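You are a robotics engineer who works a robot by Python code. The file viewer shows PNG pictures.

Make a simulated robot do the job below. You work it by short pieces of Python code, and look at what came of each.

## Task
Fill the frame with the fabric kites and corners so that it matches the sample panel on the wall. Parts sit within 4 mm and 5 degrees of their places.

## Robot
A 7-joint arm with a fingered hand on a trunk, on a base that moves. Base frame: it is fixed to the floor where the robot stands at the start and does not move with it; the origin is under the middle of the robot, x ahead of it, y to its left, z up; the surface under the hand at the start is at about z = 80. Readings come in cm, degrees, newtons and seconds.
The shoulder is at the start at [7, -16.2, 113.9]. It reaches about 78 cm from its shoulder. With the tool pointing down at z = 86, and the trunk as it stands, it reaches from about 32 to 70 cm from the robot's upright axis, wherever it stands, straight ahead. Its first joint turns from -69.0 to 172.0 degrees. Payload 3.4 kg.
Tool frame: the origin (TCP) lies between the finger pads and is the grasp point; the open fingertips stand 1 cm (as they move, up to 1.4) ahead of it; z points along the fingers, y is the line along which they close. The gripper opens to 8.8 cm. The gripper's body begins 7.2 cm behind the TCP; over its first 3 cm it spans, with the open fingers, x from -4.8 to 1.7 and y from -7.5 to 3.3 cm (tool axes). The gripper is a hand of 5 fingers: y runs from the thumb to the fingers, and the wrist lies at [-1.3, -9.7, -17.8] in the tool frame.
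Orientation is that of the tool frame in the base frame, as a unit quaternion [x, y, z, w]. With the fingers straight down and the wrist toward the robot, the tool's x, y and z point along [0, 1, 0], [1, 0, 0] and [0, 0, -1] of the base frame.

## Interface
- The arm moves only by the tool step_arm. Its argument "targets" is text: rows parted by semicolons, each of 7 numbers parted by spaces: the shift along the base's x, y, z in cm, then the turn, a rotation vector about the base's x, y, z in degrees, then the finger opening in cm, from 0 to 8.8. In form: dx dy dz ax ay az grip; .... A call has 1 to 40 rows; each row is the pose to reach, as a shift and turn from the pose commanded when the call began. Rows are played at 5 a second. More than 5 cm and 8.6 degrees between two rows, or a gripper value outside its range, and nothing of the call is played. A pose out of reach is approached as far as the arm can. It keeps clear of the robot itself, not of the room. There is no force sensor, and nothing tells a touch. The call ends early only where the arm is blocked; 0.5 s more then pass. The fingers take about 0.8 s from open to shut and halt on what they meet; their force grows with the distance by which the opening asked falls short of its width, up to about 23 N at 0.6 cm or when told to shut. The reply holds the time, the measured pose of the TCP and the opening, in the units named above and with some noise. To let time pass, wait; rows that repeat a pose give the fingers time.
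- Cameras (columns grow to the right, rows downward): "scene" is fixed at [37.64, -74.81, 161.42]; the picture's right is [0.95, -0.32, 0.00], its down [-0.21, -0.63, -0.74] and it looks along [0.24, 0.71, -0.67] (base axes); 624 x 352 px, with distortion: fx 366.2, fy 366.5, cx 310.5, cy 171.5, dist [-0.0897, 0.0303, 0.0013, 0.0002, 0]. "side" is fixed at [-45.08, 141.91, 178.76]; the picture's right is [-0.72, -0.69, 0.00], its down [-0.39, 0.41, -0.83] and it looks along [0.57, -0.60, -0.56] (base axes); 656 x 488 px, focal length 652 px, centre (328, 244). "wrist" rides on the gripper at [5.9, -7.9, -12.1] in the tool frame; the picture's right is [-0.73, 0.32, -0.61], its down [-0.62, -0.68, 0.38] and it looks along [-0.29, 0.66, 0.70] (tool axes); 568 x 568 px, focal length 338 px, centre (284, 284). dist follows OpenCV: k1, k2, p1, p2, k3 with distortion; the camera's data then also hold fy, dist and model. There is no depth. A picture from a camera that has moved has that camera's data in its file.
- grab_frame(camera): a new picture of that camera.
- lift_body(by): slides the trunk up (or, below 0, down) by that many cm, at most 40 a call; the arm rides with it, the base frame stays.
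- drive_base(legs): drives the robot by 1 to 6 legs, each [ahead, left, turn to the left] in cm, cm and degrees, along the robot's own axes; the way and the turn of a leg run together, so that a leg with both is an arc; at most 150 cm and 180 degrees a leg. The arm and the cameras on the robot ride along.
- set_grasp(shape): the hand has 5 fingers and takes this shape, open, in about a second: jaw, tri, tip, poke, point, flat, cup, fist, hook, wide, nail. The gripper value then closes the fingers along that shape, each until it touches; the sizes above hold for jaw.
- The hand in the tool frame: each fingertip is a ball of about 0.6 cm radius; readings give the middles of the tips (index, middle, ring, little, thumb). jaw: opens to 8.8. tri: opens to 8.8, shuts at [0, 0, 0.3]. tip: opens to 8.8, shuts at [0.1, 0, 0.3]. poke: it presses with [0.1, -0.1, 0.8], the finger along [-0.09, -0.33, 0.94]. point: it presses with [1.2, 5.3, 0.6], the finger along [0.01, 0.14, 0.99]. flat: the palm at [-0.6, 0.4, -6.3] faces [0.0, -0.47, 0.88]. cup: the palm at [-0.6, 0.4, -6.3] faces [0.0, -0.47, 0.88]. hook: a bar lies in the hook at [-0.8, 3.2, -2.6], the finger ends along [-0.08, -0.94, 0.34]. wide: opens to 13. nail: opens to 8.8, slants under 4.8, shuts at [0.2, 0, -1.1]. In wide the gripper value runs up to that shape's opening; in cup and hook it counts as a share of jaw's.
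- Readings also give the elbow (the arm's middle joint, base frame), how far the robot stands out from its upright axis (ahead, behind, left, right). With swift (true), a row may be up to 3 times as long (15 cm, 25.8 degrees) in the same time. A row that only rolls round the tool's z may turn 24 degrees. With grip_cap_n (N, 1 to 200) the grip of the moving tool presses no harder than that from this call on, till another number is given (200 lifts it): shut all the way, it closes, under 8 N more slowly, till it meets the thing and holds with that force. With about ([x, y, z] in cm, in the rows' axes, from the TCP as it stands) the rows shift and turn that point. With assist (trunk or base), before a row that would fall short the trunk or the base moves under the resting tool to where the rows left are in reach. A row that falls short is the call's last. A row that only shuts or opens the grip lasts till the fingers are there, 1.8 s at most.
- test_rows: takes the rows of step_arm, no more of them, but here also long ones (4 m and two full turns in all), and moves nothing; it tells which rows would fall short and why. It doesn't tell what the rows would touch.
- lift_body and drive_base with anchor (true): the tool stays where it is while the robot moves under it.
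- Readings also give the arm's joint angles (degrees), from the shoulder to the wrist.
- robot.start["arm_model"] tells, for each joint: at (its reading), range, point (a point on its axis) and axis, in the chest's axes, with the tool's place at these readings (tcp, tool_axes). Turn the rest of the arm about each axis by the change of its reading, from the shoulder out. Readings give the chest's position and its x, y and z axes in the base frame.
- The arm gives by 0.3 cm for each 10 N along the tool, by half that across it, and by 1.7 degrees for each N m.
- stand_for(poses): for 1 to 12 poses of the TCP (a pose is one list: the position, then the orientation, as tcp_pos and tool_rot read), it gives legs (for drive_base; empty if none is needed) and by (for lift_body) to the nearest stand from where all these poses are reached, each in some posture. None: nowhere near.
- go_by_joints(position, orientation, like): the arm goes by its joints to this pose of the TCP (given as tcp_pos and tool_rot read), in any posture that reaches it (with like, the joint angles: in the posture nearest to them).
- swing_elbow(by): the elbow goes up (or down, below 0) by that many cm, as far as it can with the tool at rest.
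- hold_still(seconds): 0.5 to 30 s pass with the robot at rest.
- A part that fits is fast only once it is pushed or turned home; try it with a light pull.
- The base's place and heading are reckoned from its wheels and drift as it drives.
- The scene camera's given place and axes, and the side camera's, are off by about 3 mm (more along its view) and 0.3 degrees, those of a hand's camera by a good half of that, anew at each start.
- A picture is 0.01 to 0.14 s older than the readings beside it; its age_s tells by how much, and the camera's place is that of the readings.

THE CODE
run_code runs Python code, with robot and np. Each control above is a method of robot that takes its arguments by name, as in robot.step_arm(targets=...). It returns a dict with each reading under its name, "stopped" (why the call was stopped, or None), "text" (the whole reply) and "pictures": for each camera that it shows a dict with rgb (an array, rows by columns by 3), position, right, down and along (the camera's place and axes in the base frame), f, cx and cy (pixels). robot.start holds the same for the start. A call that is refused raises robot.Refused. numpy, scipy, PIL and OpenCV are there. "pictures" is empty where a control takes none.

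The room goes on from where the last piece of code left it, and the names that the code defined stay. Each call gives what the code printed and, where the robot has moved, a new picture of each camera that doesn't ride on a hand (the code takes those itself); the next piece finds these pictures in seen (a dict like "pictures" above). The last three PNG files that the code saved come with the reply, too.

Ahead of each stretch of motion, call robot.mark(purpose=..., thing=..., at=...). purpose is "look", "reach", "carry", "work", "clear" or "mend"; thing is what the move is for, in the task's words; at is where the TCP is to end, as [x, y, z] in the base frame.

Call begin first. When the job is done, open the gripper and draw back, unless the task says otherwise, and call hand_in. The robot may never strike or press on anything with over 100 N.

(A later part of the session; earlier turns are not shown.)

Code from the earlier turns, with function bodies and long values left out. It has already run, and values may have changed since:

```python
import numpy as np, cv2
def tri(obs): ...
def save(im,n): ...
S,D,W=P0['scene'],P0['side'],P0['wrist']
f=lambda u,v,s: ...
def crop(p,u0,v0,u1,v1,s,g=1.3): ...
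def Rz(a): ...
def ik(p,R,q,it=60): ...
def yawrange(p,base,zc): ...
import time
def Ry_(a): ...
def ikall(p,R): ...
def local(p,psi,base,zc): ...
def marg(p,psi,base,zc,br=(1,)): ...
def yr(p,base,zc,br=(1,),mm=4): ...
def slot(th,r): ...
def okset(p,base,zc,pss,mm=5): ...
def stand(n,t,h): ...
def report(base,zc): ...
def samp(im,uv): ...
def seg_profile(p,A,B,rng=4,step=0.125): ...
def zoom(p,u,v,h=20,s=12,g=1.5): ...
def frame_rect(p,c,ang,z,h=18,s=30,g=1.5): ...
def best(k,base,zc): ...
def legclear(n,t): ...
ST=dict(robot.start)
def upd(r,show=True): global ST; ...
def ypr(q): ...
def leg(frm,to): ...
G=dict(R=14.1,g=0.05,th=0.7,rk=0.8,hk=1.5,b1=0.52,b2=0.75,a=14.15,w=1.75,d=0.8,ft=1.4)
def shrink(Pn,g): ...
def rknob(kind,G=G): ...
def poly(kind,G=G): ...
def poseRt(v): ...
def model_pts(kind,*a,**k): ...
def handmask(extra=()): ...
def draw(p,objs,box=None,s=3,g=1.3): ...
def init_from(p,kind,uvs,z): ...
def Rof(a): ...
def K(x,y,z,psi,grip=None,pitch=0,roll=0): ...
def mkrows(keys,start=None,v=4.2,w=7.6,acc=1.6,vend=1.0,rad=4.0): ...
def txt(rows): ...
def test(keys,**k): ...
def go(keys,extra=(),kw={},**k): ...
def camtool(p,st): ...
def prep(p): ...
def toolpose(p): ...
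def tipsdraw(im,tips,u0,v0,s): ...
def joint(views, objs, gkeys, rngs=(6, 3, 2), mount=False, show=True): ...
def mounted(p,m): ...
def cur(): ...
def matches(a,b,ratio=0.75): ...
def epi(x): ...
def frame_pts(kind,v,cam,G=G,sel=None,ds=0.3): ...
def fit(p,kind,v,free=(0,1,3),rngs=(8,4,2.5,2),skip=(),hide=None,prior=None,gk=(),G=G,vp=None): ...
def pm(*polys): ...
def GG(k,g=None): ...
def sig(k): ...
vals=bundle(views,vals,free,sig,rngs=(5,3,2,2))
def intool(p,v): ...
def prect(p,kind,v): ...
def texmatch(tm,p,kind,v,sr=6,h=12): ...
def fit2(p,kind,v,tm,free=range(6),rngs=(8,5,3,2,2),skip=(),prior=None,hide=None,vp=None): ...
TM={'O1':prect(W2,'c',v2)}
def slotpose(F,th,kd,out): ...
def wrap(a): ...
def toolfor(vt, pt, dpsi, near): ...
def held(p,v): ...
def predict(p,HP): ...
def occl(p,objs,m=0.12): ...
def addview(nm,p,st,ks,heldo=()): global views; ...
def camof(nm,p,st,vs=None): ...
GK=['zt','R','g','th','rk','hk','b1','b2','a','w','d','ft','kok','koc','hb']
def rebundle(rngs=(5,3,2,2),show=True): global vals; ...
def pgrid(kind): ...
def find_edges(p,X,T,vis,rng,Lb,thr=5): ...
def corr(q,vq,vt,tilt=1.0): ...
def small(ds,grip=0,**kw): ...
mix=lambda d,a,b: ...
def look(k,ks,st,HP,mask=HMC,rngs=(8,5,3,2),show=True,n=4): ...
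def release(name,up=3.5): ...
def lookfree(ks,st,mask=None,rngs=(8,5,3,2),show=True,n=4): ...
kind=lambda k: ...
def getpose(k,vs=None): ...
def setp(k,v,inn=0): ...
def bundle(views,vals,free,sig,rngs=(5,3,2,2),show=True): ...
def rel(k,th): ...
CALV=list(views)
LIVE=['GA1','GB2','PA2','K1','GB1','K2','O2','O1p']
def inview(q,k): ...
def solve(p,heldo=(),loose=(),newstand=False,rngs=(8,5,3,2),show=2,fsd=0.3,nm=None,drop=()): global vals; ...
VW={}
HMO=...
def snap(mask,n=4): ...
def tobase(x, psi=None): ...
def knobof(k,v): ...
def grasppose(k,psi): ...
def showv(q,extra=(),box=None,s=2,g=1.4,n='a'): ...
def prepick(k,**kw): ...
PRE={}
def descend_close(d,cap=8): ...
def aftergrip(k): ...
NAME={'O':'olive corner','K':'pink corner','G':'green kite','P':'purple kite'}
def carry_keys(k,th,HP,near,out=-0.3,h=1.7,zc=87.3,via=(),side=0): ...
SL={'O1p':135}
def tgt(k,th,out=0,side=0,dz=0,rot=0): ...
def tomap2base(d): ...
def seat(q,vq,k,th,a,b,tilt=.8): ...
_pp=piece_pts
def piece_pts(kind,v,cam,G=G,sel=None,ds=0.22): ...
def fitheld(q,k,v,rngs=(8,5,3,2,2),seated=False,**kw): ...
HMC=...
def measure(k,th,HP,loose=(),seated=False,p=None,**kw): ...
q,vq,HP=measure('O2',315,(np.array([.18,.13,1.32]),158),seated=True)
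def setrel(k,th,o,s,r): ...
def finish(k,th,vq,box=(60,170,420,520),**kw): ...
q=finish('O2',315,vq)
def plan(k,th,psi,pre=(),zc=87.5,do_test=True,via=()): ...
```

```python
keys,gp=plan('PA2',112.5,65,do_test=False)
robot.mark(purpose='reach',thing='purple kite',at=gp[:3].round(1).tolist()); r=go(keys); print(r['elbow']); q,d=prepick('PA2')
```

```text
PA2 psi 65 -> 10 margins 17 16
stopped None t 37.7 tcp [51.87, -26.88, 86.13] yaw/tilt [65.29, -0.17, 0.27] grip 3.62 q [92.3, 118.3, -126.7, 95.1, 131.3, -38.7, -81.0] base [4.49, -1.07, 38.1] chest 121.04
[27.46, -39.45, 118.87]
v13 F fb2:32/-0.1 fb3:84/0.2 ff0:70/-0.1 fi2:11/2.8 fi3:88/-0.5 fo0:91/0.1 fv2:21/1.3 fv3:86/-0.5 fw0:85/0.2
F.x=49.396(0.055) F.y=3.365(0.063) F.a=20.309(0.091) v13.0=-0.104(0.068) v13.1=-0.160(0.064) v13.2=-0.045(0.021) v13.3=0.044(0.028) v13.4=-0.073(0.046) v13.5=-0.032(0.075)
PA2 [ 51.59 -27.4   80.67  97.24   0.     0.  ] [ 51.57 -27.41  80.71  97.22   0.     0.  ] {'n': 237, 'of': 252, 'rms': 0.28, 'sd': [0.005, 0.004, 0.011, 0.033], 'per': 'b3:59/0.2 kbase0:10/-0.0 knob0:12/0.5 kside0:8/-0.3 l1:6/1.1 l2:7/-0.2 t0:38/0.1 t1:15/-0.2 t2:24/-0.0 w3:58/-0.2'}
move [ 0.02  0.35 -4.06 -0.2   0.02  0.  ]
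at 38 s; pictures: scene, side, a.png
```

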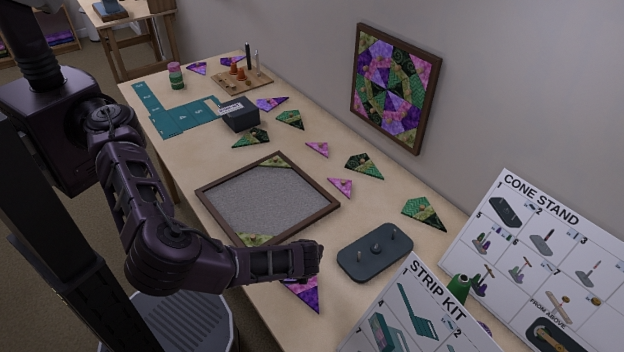

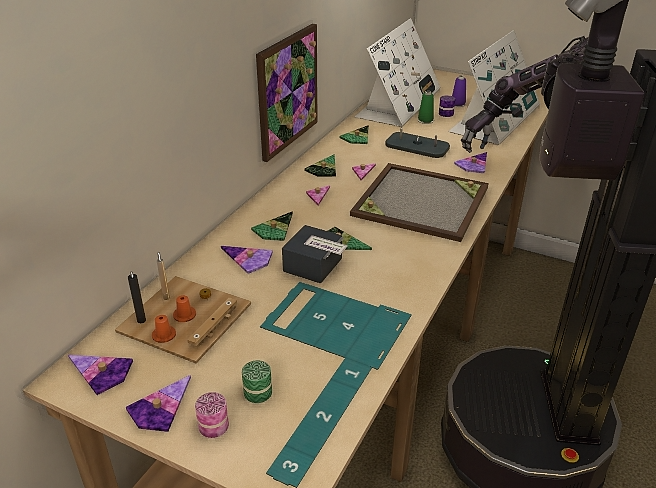

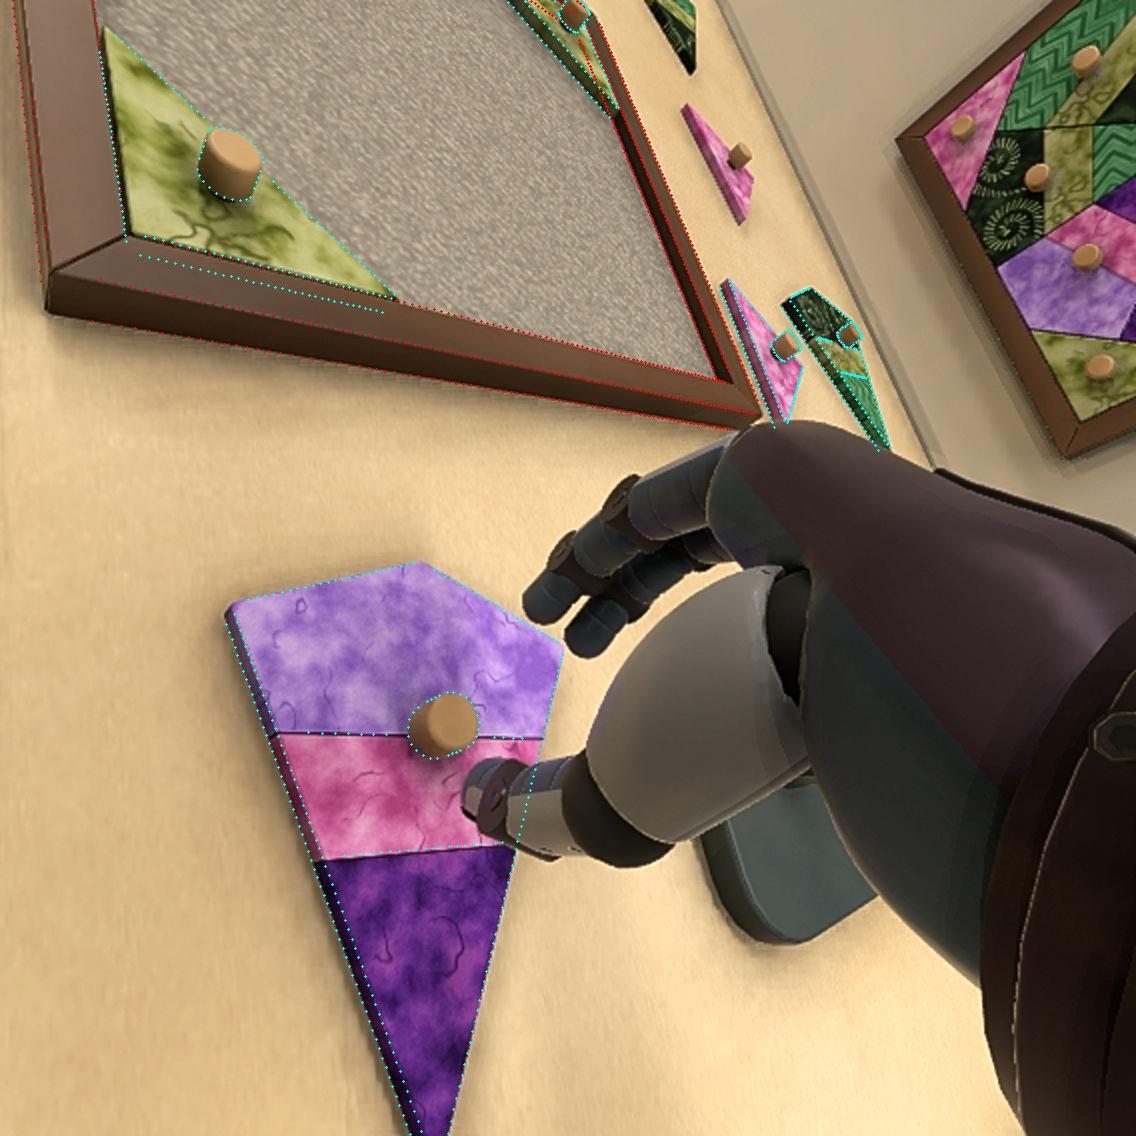

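```python
r=descend_close(d); p,v=aftergrip('PA2')
```

```text
stopped None t 40.3 tcp [51.9, -26.55, 82.12] yaw/tilt [64.93, -0.17, 0.27] grip 0.7 q [101.4, 115.9, -139.7, 90.2, 134.3, -35.2, -86.4] base [4.5, -1.07, 38.1] chest 121.04
[[0.74, 0.79, 0.39], [-0.68, 0.7, 0.22], [-2.06, -0.64, -4.69], [-3.11, -0.73, -5.17], [0.04, -1.5, 0.27]]
[ 51.68 -27.17  80.67  97.26  -0.04   0.06] {'n': 185, 'of': 207, 'tex': (116, 0.16), 'sd': [0.003, 0.002, 0.004, 0.035, 0.052, 0.084], 'per': 'b3:53/0.2 kbase0:5/0.1 knob0:9/0.2 kside0:4/0.3 l1:0/1.3 l2:4/-0.5 t0:25/0.1 t1:8/-0.2 t2:24/-0.2 w3:53/-0.3'} knob in tool [ 0.21 -0.15  1.35] (array([-0.02556993, -0.52550098,  1.35203136]), np.float64(32.26702717882759))
at 40 s; pictures: scene, side, a.png
```

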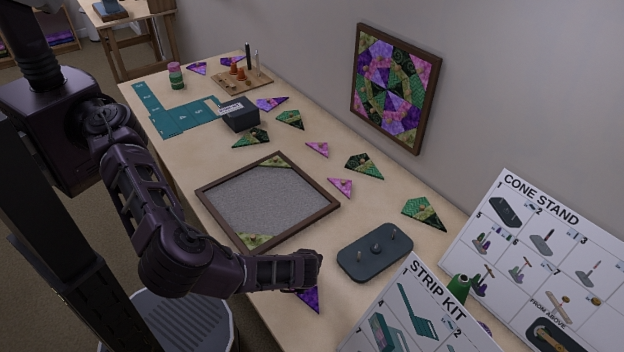

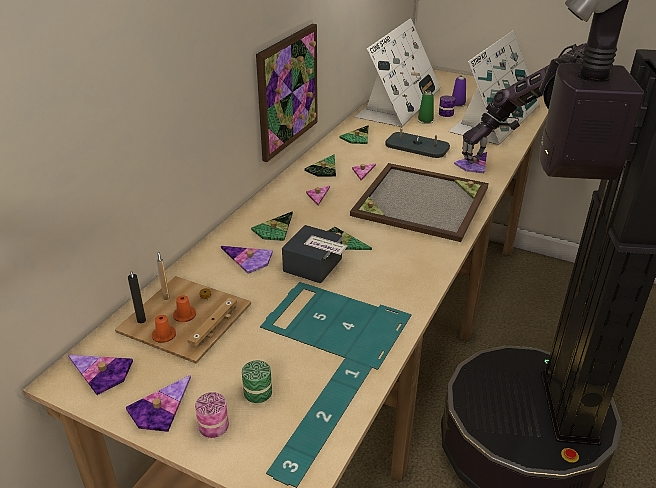

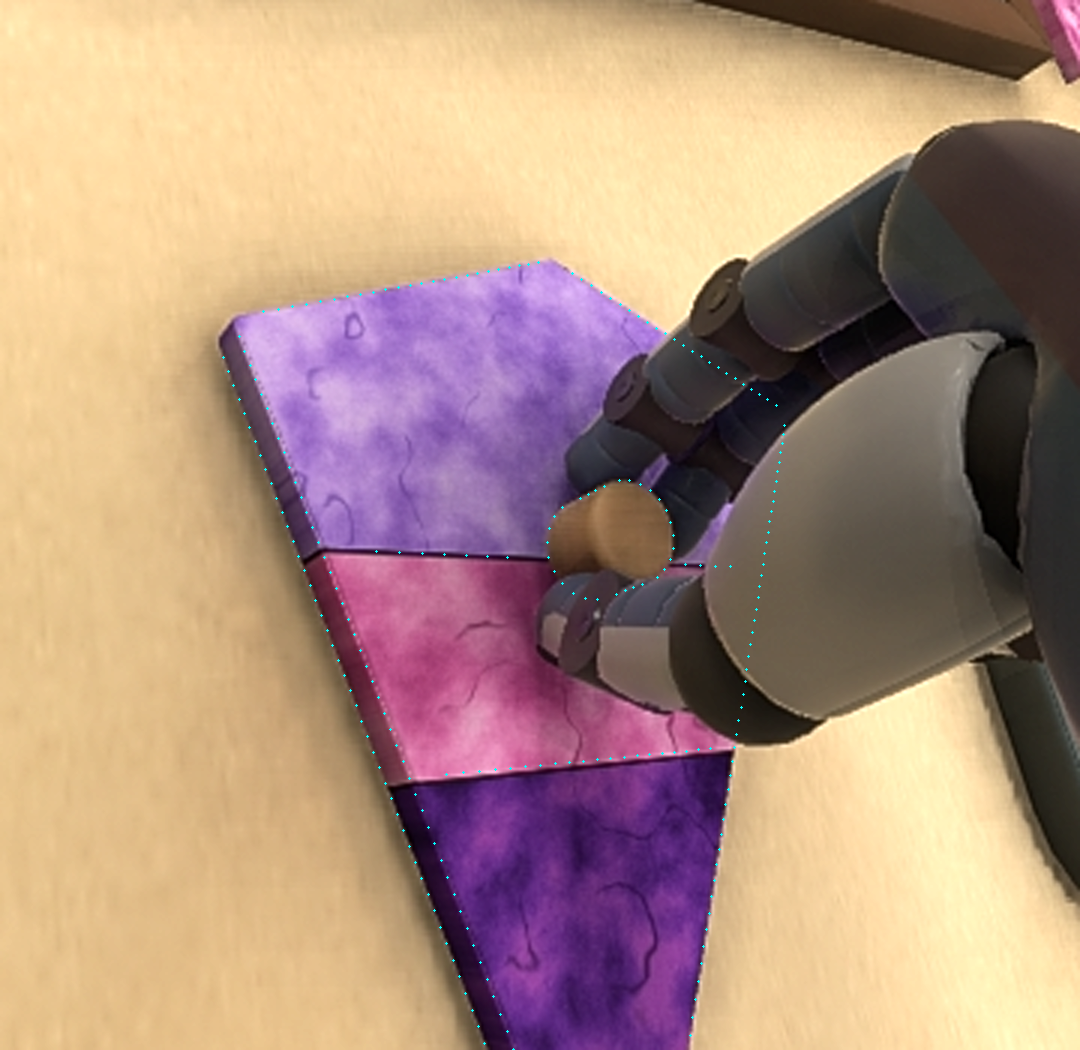

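```python
def carry(k,th,p,v,near,out=-0.3,side=0,h=1.7,zc=87.3,via=(),**kw):
    if k in LIVE: LIVE.remove(k)
    HP=held(p,v); keys,tt=carry_keys(k,th,HP,near,out,h,zc,via,side); print(tt.round(2))
    robot.mark(purpose='carry',thing=NAME[k[0]],at=tt[:3].round(1).tolist()); r=go(keys,**kw); print(r['fingertips']); return HP
HP=carry('PA2',112.5,p,v,10)
_fe2=find_edges
def find_edges(p,X,T,vis,rng,Lb,thr=5):
    ok,e,n,w=_fe2(p,X,T,vis,rng,Lb,thr); return ok,e,n,w*np.where([l[0]=='l' for l in Lb],0.35,1)
q,vq,HP=measure('PA2',112.5,HP)
def recal(names,alias=lambda nm,k:k):
    vs=dict(vals); vv=list(CALV)
    for nm in names:
        p2,st,ks,old=VW[nm]; vv.append((nm,p2,st,ks))
    ks=sorted({k for v in vv for k in v[3]}); sts=sorted({v[2] for v in vv}-{'s1'})
    fr=GK+[s+e for s in sts for e in('.x','.y','.a')]+[k+e for k in ks for e in('.x','.y','.a')]+['m%d'%j for j in range(6)]+['%s.%d'%(v[0],j) for v in vv for j in range(6)]
    return bundle(vv,vs,fr,sig,rngs=(3,2,2),show=True)
t0=time.time(); nv_=recal(['v8','v9','v12','v13',q['nm']]); print(time.time()-t0)
```

```text
[56.65  9.73 82.93 10.54]
stopped None t 44.5 tcp [56.61, 9.85, 84.49] yaw/tilt [10.62, 0.06, -0.65] grip 0.7 q [81.2, 52.6, -118.2, 112.1, 29.8, -69.3, 111.4] base [4.49, -1.07, 38.1] chest 120.83
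[[0.78, 0.73, 0.37], [-0.68, 0.7, 0.22], [-2.12, -0.3, -5.47], [-3.13, -0.46, -5.85], [-0.01, -1.35, 0.21]]
v14 F ff3:28/0.1 fo0:40/0.1 fo1:11/1.1 fo3:18/0.0 fw0:26/-0.1 fw1:16/-0.2 fw3:23/-0.0
F.x=49.438(0.060) F.y=3.423(0.059) F.a=20.423(0.130) v14.0=0.053(0.060) v14.1=0.106(0.060) v14.2=-0.074(0.019) v14.3=-0.102(0.043) v14.4=0.082(0.052) v14.5=0.046(0.082)
held [56.07  9.42 83.27 44.04  3.82  0.2 ] {'n': 183, 'of': 204, 'tex': (117, 0.15), 'sd': [0.003, 0.002, 0.004, 0.038, 0.052, 0.082], 'per': 'b3:53/-0.1 kbase0:4/0.0 knob0:10/0.4 kside0:4/0.2 l1:0/1.3 l2:3/1.1 t0:24/0.0 t1:9/-0.4 t2:24/-0.3 w3:52/-0.6'}
in hand [-0.08 -0.43  1.34] 33.36  OFF slot (out,side,above rim,rot): [-0.548 -0.123  1.683] 1.12 tilt [3.82 0.2 ]
{'O1p': [0.207, -0.003, 0.604]}
v14 F ff3:28/0.2 fo0:40/0.0 fo1:11/0.2 fo3:18/0.0 fw0:26/-0.1 fw1:16/-1.0 fw3:23/-0.1
v14 GB2 b2:20/-0.1 b3:7/0.1 kbase0:10/0.0 knob0:12/0.2 kside0:8/-0.1 l1:11/0.7 l2:10/0.7 t0:21/0.0 t1:18/-0.1 w2:18/0.2 w3:8/-0.1
v14 K1 b2:50/0.0 kbase0:10/0.0 knob0:12/-0.2 kside0:8/0.0 t0:25/-0.1 t1:30/-0.0 w2:50/-0.1
v14 O1p b2:21/-0.0 kbase0:10/-0.1 knob0:12/0.3 kside0:8/0.1 t0:35/-0.1 t1:24/-0.0 w2:45/-0.1
zt=79.924(0.155) R=14.172(0.037) g=0.040(0.007) th=0.766(0.004) rk=0.780(0.003) hk=1.556(0.008) b1=0.527(0.001) b2=0.753(0.001) a=14.356(0.019) w=1.791(0.004) d=0.856(0.005) ft=1.625(0.009) kok=0.435(0.008) koc=0.120(0.005) hb=0.459(0.008) F.x=49.447(0.051) F.y=3.473(0.051) F.a=20.344(0.078) m0=-0.011(0.099) m1=0.123(0.073) m2=-0.080(0.108) m3=0.017(0.055) m4=-0.127(0.047) m5=0.130(0.059) v14.0=0.045(0.053) v14.1=0.129(0.055) v14.2=-0.092(0.033) v14.3=-0.059(0.049) v14.4=0.048(0.048) v14.5=0.012(0.053)
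4.462822437286377
at 44 s; pictures: scene, side, a.png
```

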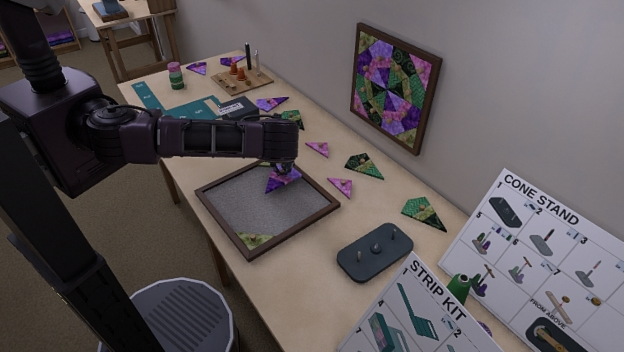

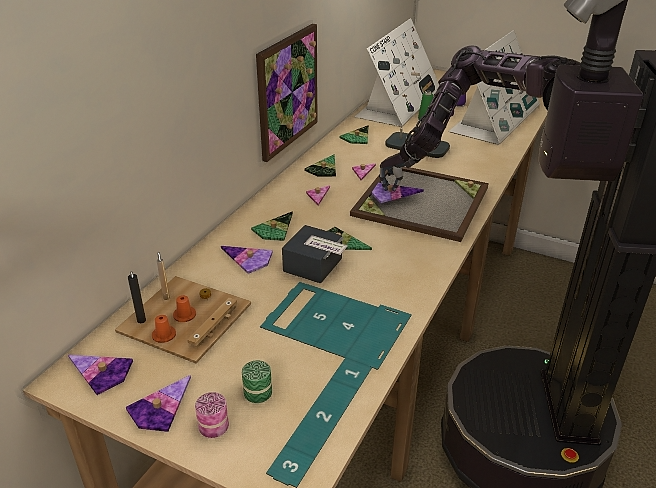

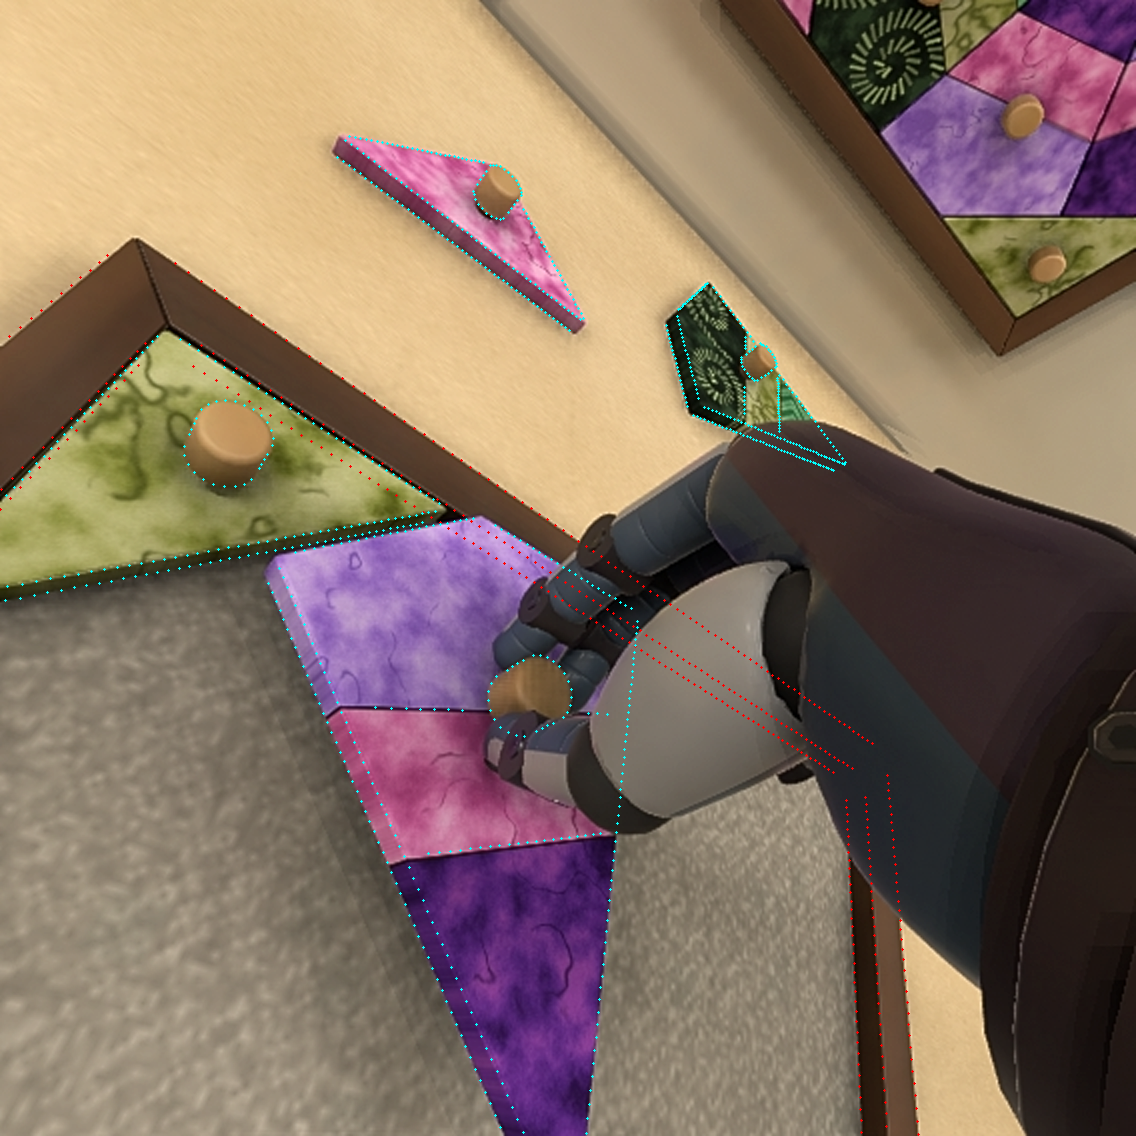

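```python
vals=nv_
for k in G: G[k]=float(vals[k])
qq,_=PRE['PA2']; qq=camof(qq['nm'],VW[qq['nm']][0],'s1'); TM['PA2']=prect(qq,'k',getpose('PA2'))
q,vq,HP=measure('PA2',112.5,HP)
r=seat(q,vq,'PA2',112.5,(-.35,0),(.15,0),tilt=1); q,vq,HP=measure('PA2',112.5,HP,seated=True)
```

```text
v15 F ff3:28/0.2 fo0:40/0.1 fo1:11/1.0 fo3:18/0.0 fw0:26/-0.1 fw1:16/-0.1 fw3:23/-0.1
F.x=49.436(0.060) F.y=3.458(0.059) F.a=20.379(0.130) v15.0=0.036(0.060) v15.1=0.081(0.060) v15.2=-0.099(0.019) v15.3=-0.031(0.043) v15.4=0.039(0.052) v15.5=0.041(0.082)
held [56.05  9.43 83.25 44.06  3.73  0.2 ] {'n': 184, 'of': 205, 'tex': (117, 0.14), 'sd': [0.003, 0.002, 0.004, 0.037, 0.051, 0.081], 'per': 'b3:53/-0.1 kbase0:4/0.0 knob0:10/0.3 kside0:4/0.2 l1:0/1.1 l2:3/1.2 t0:24/0.0 t1:9/-0.2 t2:24/-0.2 w3:53/-0.6'}
in hand [-0.07 -0.43  1.33] 33.36  OFF slot (out,side,above rim,rot): [-0.563 -0.127  1.703] 1.18 tilt [3.73 0.2 ]
{'O1p': [0.194, 0.005, 0.671]}
[ 0.01  0.17 -1.43  2.42 -2.84 -1.17] [ 0.37  0.51 -1.76  2.42 -2.84 -1.17]
stopped None t 46.1 tcp [57.03, 10.16, 82.97] yaw/tilt [9.46, -2.81, 1.48] grip 0.7 q [77.1, 51.5, -117.5, 110.0, 23.4, -69.1, 116.5] base [4.5, -1.07, 38.1] chest 120.83
v16 F ff3:18/0.2 fo0:37/0.1 fo1:9/1.4 fw0:25/-0.1 fw1:15/-0.0 fw3:14/-0.2
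F.x=49.421(0.062) F.y=3.490(0.059) F.a=20.322(0.139) v16.0=0.031(0.061) v16.1=-0.006(0.060) v16.2=-0.008(0.019) v16.3=-0.081(0.043) v16.4=0.072(0.050) v16.5=0.008(0.082)
held [56.5   9.94 81.56 41.89 -0.44 -1.22] {'n': 129, 'of': 151, 'tex': (117, 0.16), 'sd': [0.003, 0.002, 0.004, 0.037, 0.051, 0.083], 'per': 'kbase0:4/0.0 knob0:9/0.3 kside0:4/-0.2 l1:0/1.2 l2:5/-0.5 t0:24/0.0 t1:8/-0.1 t2:24/-0.2 w3:51/-0.4'}
in hand [-0.1  -0.47  1.33] 32.55  OFF slot (out,side,above rim,rot): [ 0.096 -0.078  0.015] -0.93 tilt [-0.44 -1.22]
{'O1p': [0.198, -0.006, 0.662]}
at 46 s; pictures: scene, side, a.png
```

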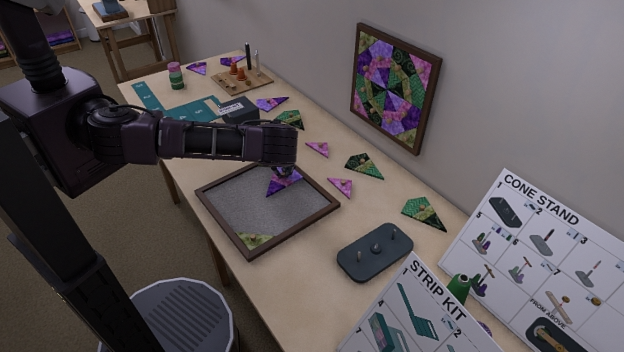

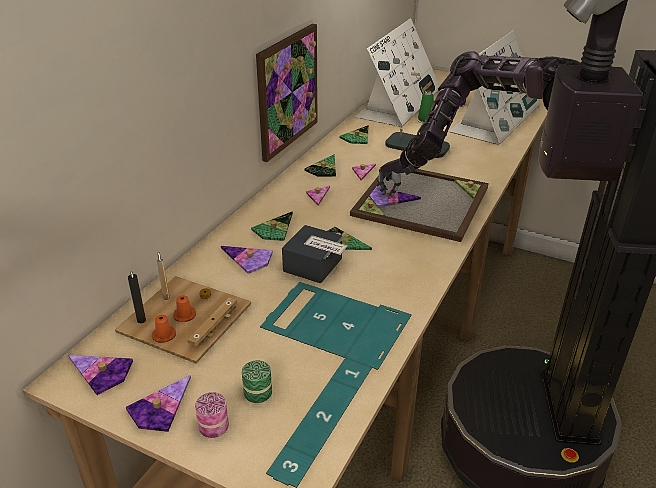

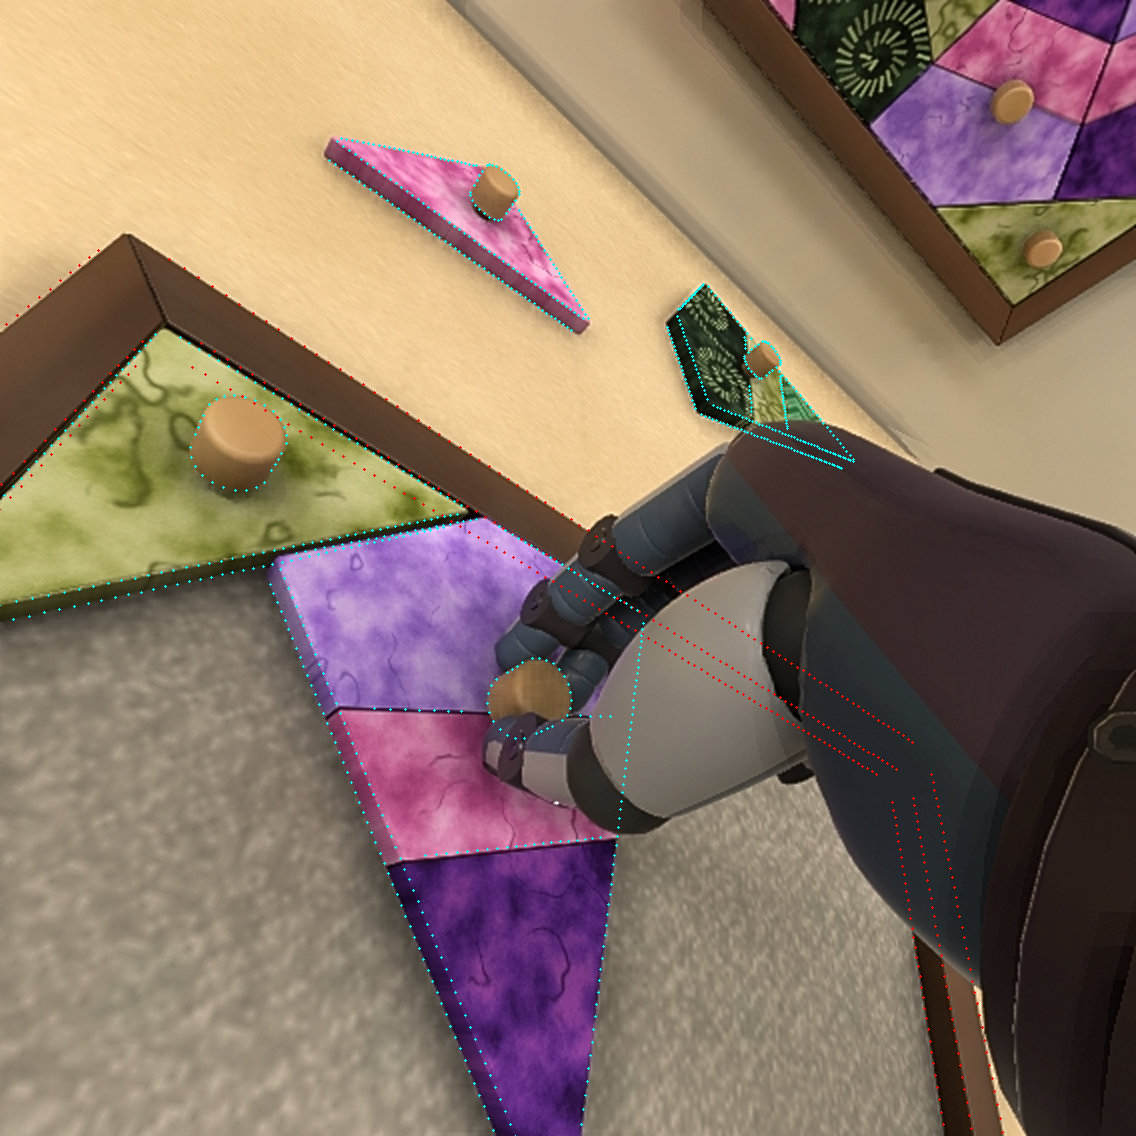

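```python
def true_up(q,vq,k,th,o,s=0,rot=0,dz=-0.08,tilt=1):
    d=tomap2base(corr(q,vq,tgt(k,th,o,s,dz,rot),tilt)); print(d.round(2)); return small([mix(d,.6,.2),mix(d,1,.6),d])
r=true_up(q,vq,'PA2',112.5,.15); q,vq,HP=measure('PA2',112.5,HP,seated=True)
```

```text
[ 0.01  0.09 -0.1   0.6   1.15  0.93]
stopped None t 47.1 tcp [56.89, 10.34, 82.82] yaw/tilt [10.34, -2.26, 2.48] grip 0.74 q [77.0, 52.0, -117.3, 109.7, 23.4, -67.0, 115.8] base [4.5, -1.07, 38.1] chest 120.83
v17 F ff3:16/0.2 fo0:36/0.1 fo1:11/1.4 fw0:24/-0.1 fw1:16/-0.1 fw3:13/-0.2
F.x=49.425(0.062) F.y=3.514(0.059) F.a=20.308(0.141) v17.0=0.027(0.061) v17.1=-0.034(0.060) v17.2=-0.062(0.019) v17.3=0.028(0.043) v17.4=0.027(0.051) v17.5=-0.016(0.082)
held [56.46 10.13 81.49 42.93 -0.02 -0.25] {'n': 130, 'of': 151, 'tex': (116, 0.16), 'sd': [0.003, 0.002, 0.004, 0.037, 0.054, 0.084], 'per': 'kbase0:4/0.1 knob0:9/0.3 kside0:4/-0.2 l1:0/1.2 l2:4/-0.4 t0:24/0.0 t1:8/-0.3 t2:24/-0.2 w3:53/-0.5'}
in hand [-0.1  -0.45  1.31] 32.75  OFF slot (out,side,above rim,rot): [ 0.184  0.072 -0.058] 0.13 tilt [-0.02 -0.25]
{'O1p': [0.203, -0.008, 0.609]}
at 47 s; pictures: scene, side, a.png
```

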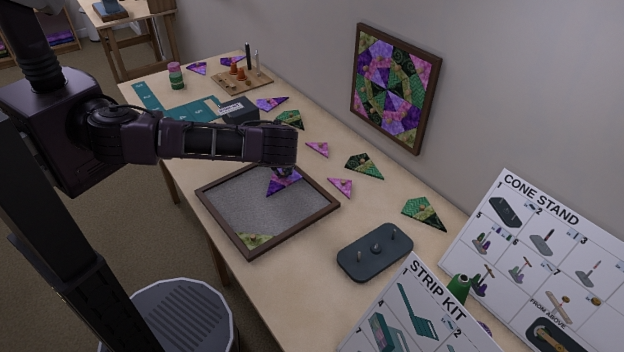

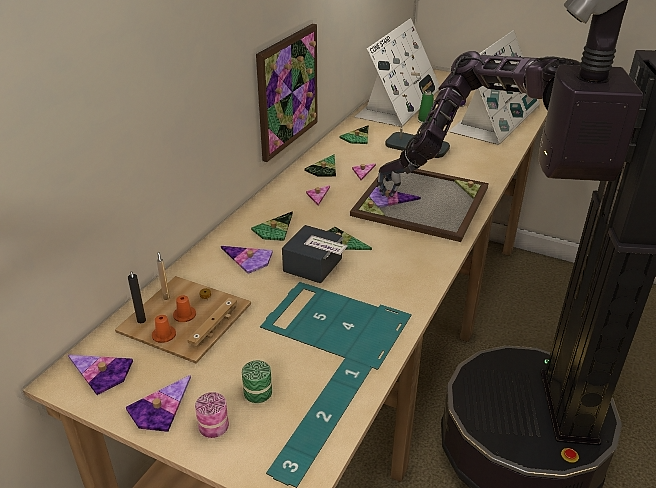

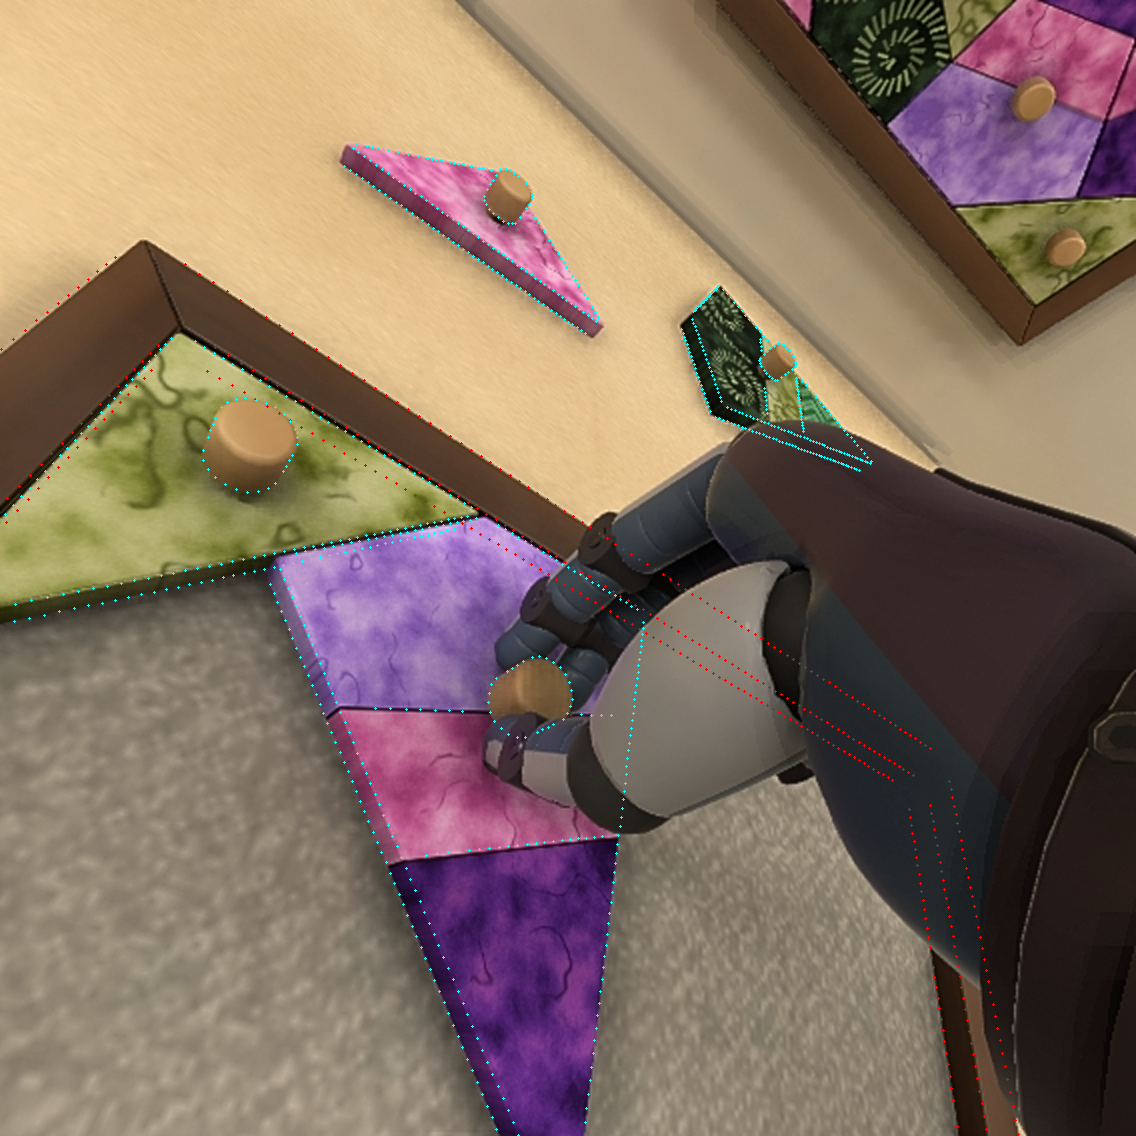

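```python
q=finish('PA2',112.5,vq,box=(0,100,420,568))
for ps in(30,45,60): keys,gp=plan('K1',45,ps)
```

```text
stopped None t 49.2 tcp [56.9, 10.4, 86.25] yaw/tilt [10.34, -2.17, 2.41] grip 3.44 q [81.9, 54.3, -117.1, 114.2, 27.5, -69.3, 113.1] base [4.49, -1.07, 38.1] chest 120.91
v18 F ff0:1/-0.1 ff3:32/0.2 fo0:37/0.1 fo1:10/1.2 fo3:19/0.0 fw0:36/-0.1 fw1:16/-0.0 fw3:26/-0.1
F.x=49.441(0.061) F.y=3.466(0.061) F.a=20.400(0.125) v18.0=0.032(0.063) v18.1=0.033(0.061) v18.2=-0.087(0.018) v18.3=0.033(0.044) v18.4=-0.015(0.056) v18.5=-0.006(0.083)
before [0.184 0.072 0.126] {'O1p': [0.198, 0.001, 0.536], 'PA2p': [0.19, 0.131, 0.377]}
free fit [56.44 10.14 81.46 43.18  0.01 -0.16] [56.43 10.14 81.46 43.28  0.    0.  ]
K1 psi 30 -> -21 margins 21 15
9 rows: every row is in reach
fingertips at the last pose, as now bent (base frame): [[66.6, -3.3, 82.5], [66.1, -4.6, 82.5], [62.9, -4.9, 87.4], [62.5, -5.7, 88.0], [62.1, -2.3, 82.6]]
K1 psi 45 -> -6 margins -99 22
9 rows: every row is in reach
fingertips at the last pose, as now bent (base frame): [[66.6, -2.7, 82.5], [66.4, -4.1, 82.5], [63.4, -5.1, 87.4], [63.2, -6.0, 88.0], [61.9, -2.9, 82.6]]
K1 psi 60 -> 9 margins -99 33
10 rows: would fall short: row 4 (row 4: the arm is stretched; short by 0.6 cm and 1.0 degrees; another posture of the arm reaches the last pose; with assist the robot looks for a place from which the rows are in reach)
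fingertips at the last pose, as now bent (base frame): [[66.4, -2.1, 82.5], [66.6, -3.5, 82.5], [64.0, -5.3, 87.4], [64.0, -6.2, 88.0], [61.9, -3.5, 82.6]]
at 49 s; pictures: scene, side, a.png
```

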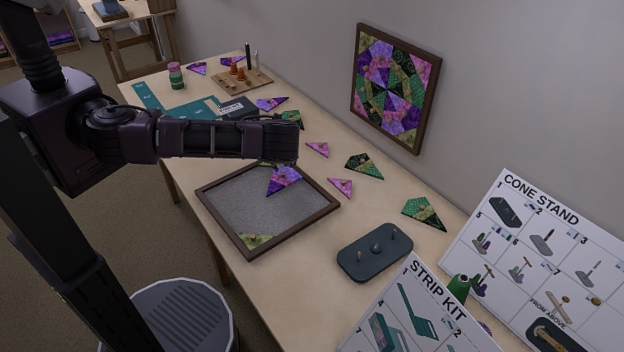

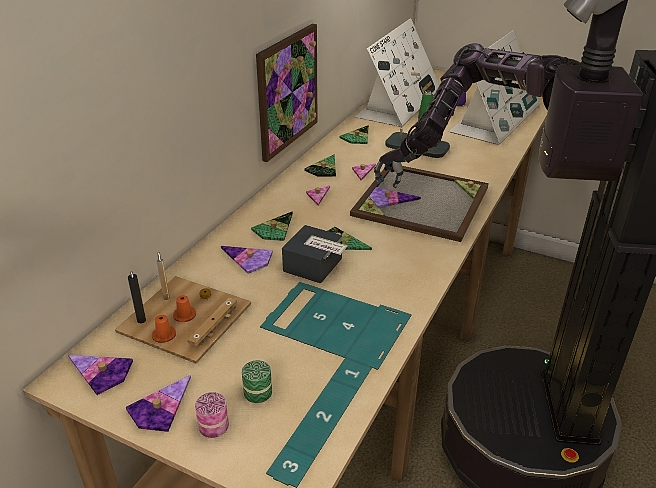

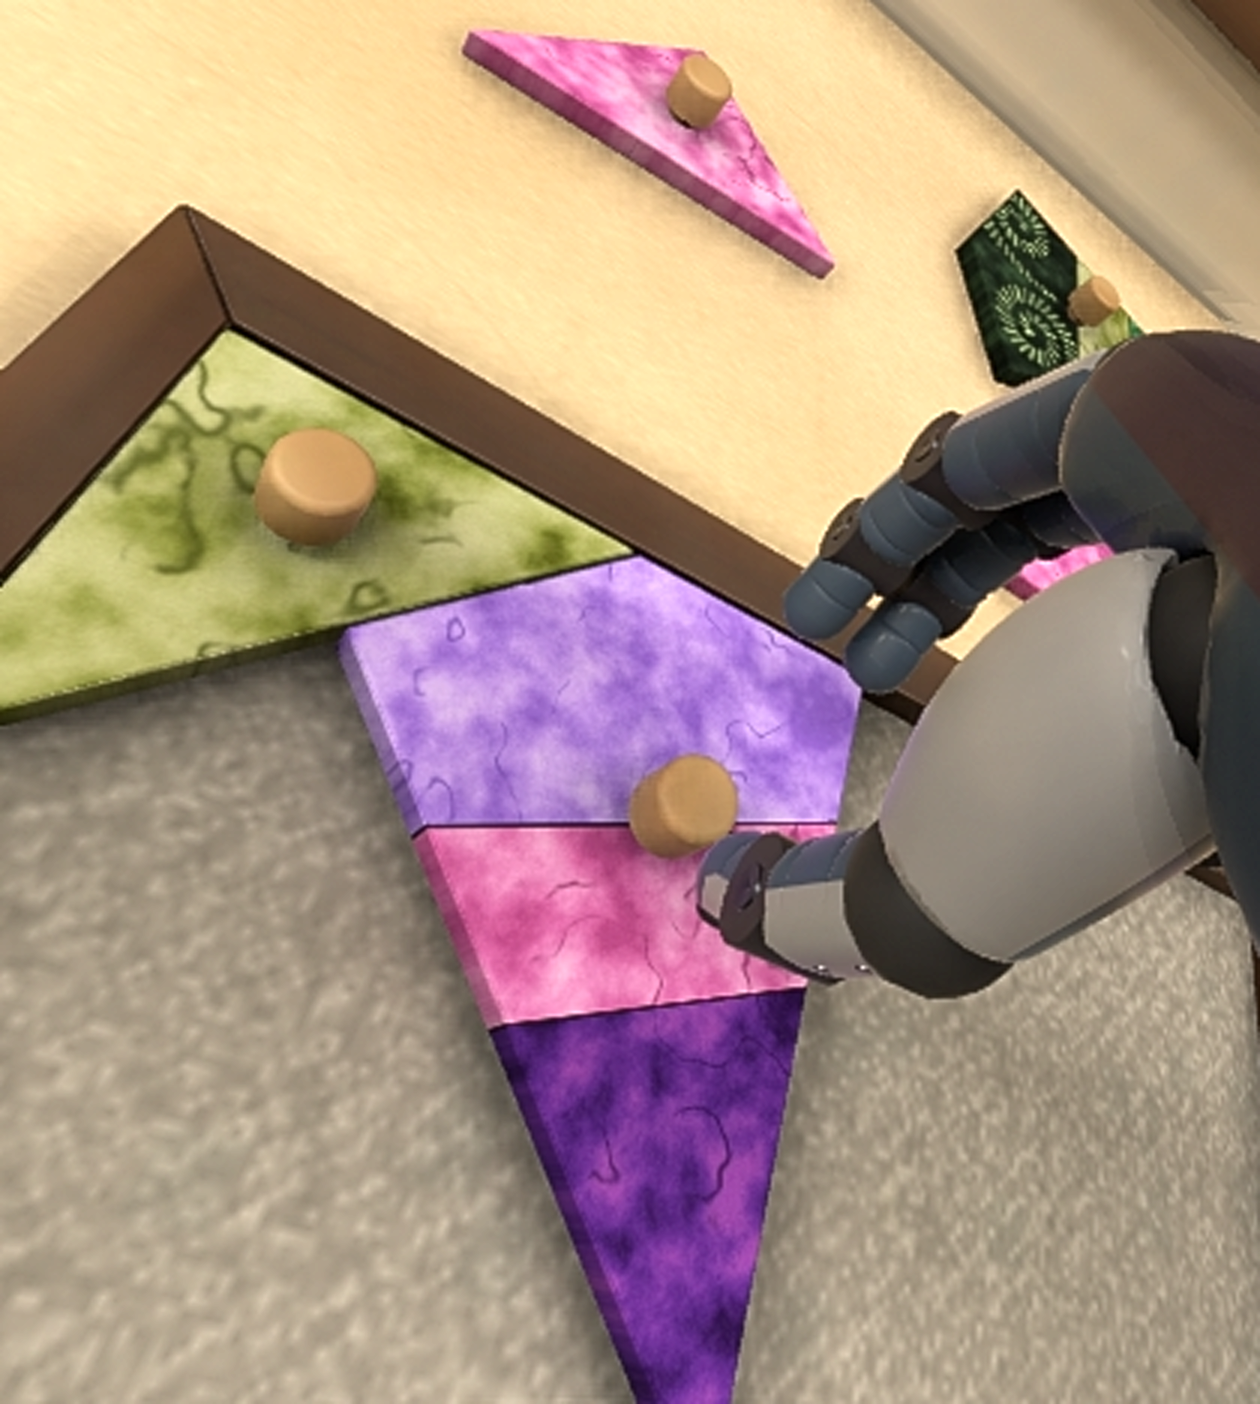

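```python
keys,gp=plan('K1',45,30,do_test=False)
robot.mark(purpose='reach',thing='pink corner',at=gp[:3].round(1).tolist()); r=go(keys); q,d=prepick('K1')
```

```text
K1 psi 30 -> -21 margins 21 15
stopped None t 51.2 tcp [73.87, 22.43, 85.98] yaw/tilt [29.84, 0.63, 0.17] grip 3.62 q [78.3, 25.3, -109.5, 39.4, 79.3, -33.9, 37.3] base [4.49, -1.07, 38.1] chest 120.81
F.x=49.441(0.300) F.y=3.466(0.300) F.a=20.400(0.450) v19.0=-0.006(0.053) v19.1=-0.094(0.057) v19.2=-0.000(0.033) v19.3=0.003(0.065) v19.4=0.081(0.076) v19.5=0.015(0.078)
K1 [73.54 22.44 80.69 26.66  0.    0.  ] [73.56 22.44 80.64 26.64  0.    0.  ] {'n': 183, 'of': 183, 'rms': 0.18, 'sd': [0.01, 0.004, 0.021, 0.046], 'per': 'b2:50/0.2 kbase0:10/0.1 knob0:12/0.2 kside0:8/-0.1 t0:18/-0.0 t1:35/-0.0 w2:50/-0.2'}
move [ 0.15  0.08 -4.01  0.24 -0.48 -0.  ]
at 51 s; pictures: scene, side, a.png
```

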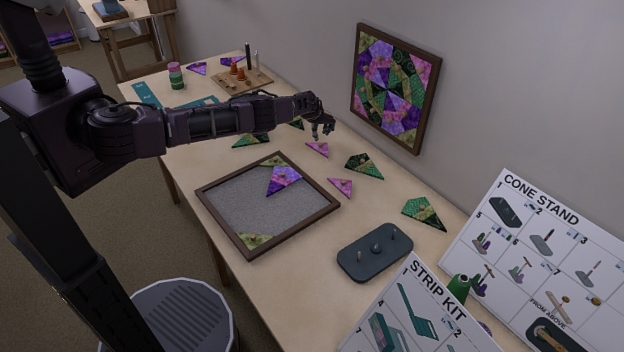

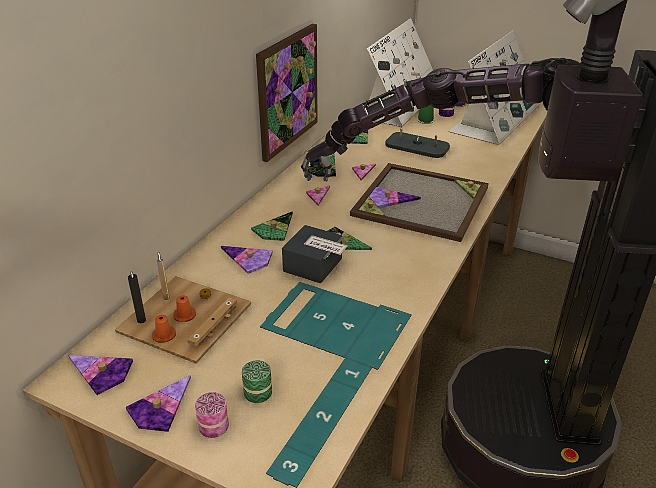

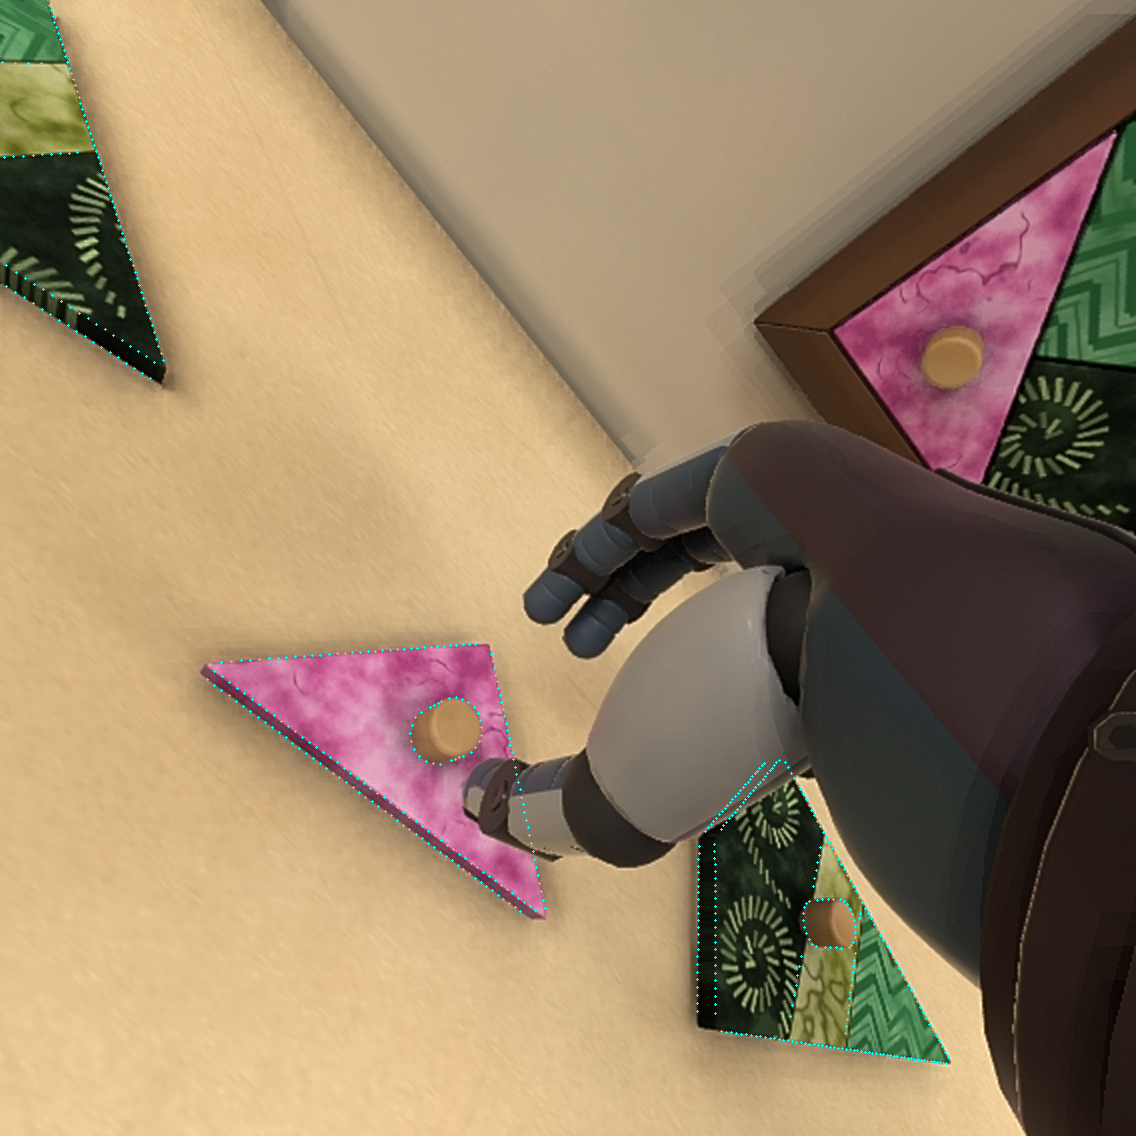

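```python
def goodgrip(k,p,v):
    tp,tR=toolpose(p); kn=tR.T@(knobof(k,v)-tp); ok=0.3<ST['grip_width']<1.4 and abs(kn[0]-.2)<.35 and abs(kn[1])<.5 and 1.1<kn[2]<1.6
    print('grip ok',ok); return ok
r=descend_close(d); p,v=aftergrip('K1')
if goodgrip('K1',p,v):
    HP=carry('K1',45,p,v,-20); q,vq,HP=measure('K1',45,HP)
```

```text
stopped None t 54.1 tcp [74.07, 22.67, 82.12] yaw/tilt [29.9, -0.35, 0.07] grip 0.98 q [71.0, 17.5, -106.7, 21.6, 89.1, -29.0, 23.0] base [4.5, -1.07, 38.1] chest 121.04
[[0.63, 1.11, 0.31], [-0.85, 0.79, 0.29], [-2.15, -0.66, -4.81], [-3.04, -0.67, -5.42], [0.03, -1.19, 0.24]]
[74.05 22.81 80.39 27.24 -1.19 -0.55] {'n': 146, 'of': 146, 'tex': (23, 0.23), 'sd': [0.012, 0.003, 0.018, 0.126, 0.276, 0.25], 'per': 'b2:50/0.1 kbase0:5/0.1 knob0:11/0.0 kside0:4/-0.6 t0:5/0.0 t1:28/0.1 w2:43/-0.1'} knob in tool [0.22 0.21 1.42] (array([0.22431038, 0.08789118, 1.4243808 ]), np.float64(-2.6064051058955044))
grip ok True
[ 63.67  -3.3   82.97 -21.99]
stopped None t 56.7 tcp [63.39, -3.3, 84.9] yaw/tilt [-21.6, 0.13, -0.19] grip 0.85 q [86.7, 65.1, -123.3, 105.4, 39.4, -71.1, 122.2] base [4.5, -1.07, 38.1] chest 120.57
[[0.63, 1.11, 0.31], [-0.6, 0.77, 0.33], [-2.12, -0.41, -5.51], [-3.12, -0.48, -5.92], [-0.04, -1.16, 0.28]]
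v20 F ff0:13/0.7 ff3:20/0.2 fo0:40/0.1 fo3:15/-0.1 fw0:26/-0.6 fw3:19/-0.1
F.x=49.423(0.051) F.y=3.490(0.068) F.a=20.369(0.122) v20.0=0.039(0.053) v20.1=0.065(0.057) v20.2=0.067(0.039) v20.3=0.040(0.083) v20.4=0.040(0.069) v20.5=0.030(0.083)
held [ 63.42  -3.24  83.56 -22.91   0.16  -2.88] {'n': 144, 'of': 145, 'tex': (22, 0.19), 'sd': [0.009, 0.009, 0.018, 0.135, 0.313, 0.27], 'per': 'b2:50/-0.1 kbase0:5/0.0 knob0:11/0.2 kside0:4/-0.5 t0:5/0.0 t1:28/0.1 w2:41/-0.2'}
in hand [0.19 0.08 1.41] -1.27  OFF slot (out,side,above rim,rot): [-0.602 -0.286  2.007] 1.72 tilt [ 0.16 -2.88]
{}
at 57 s; pictures: scene, side, a.png
```

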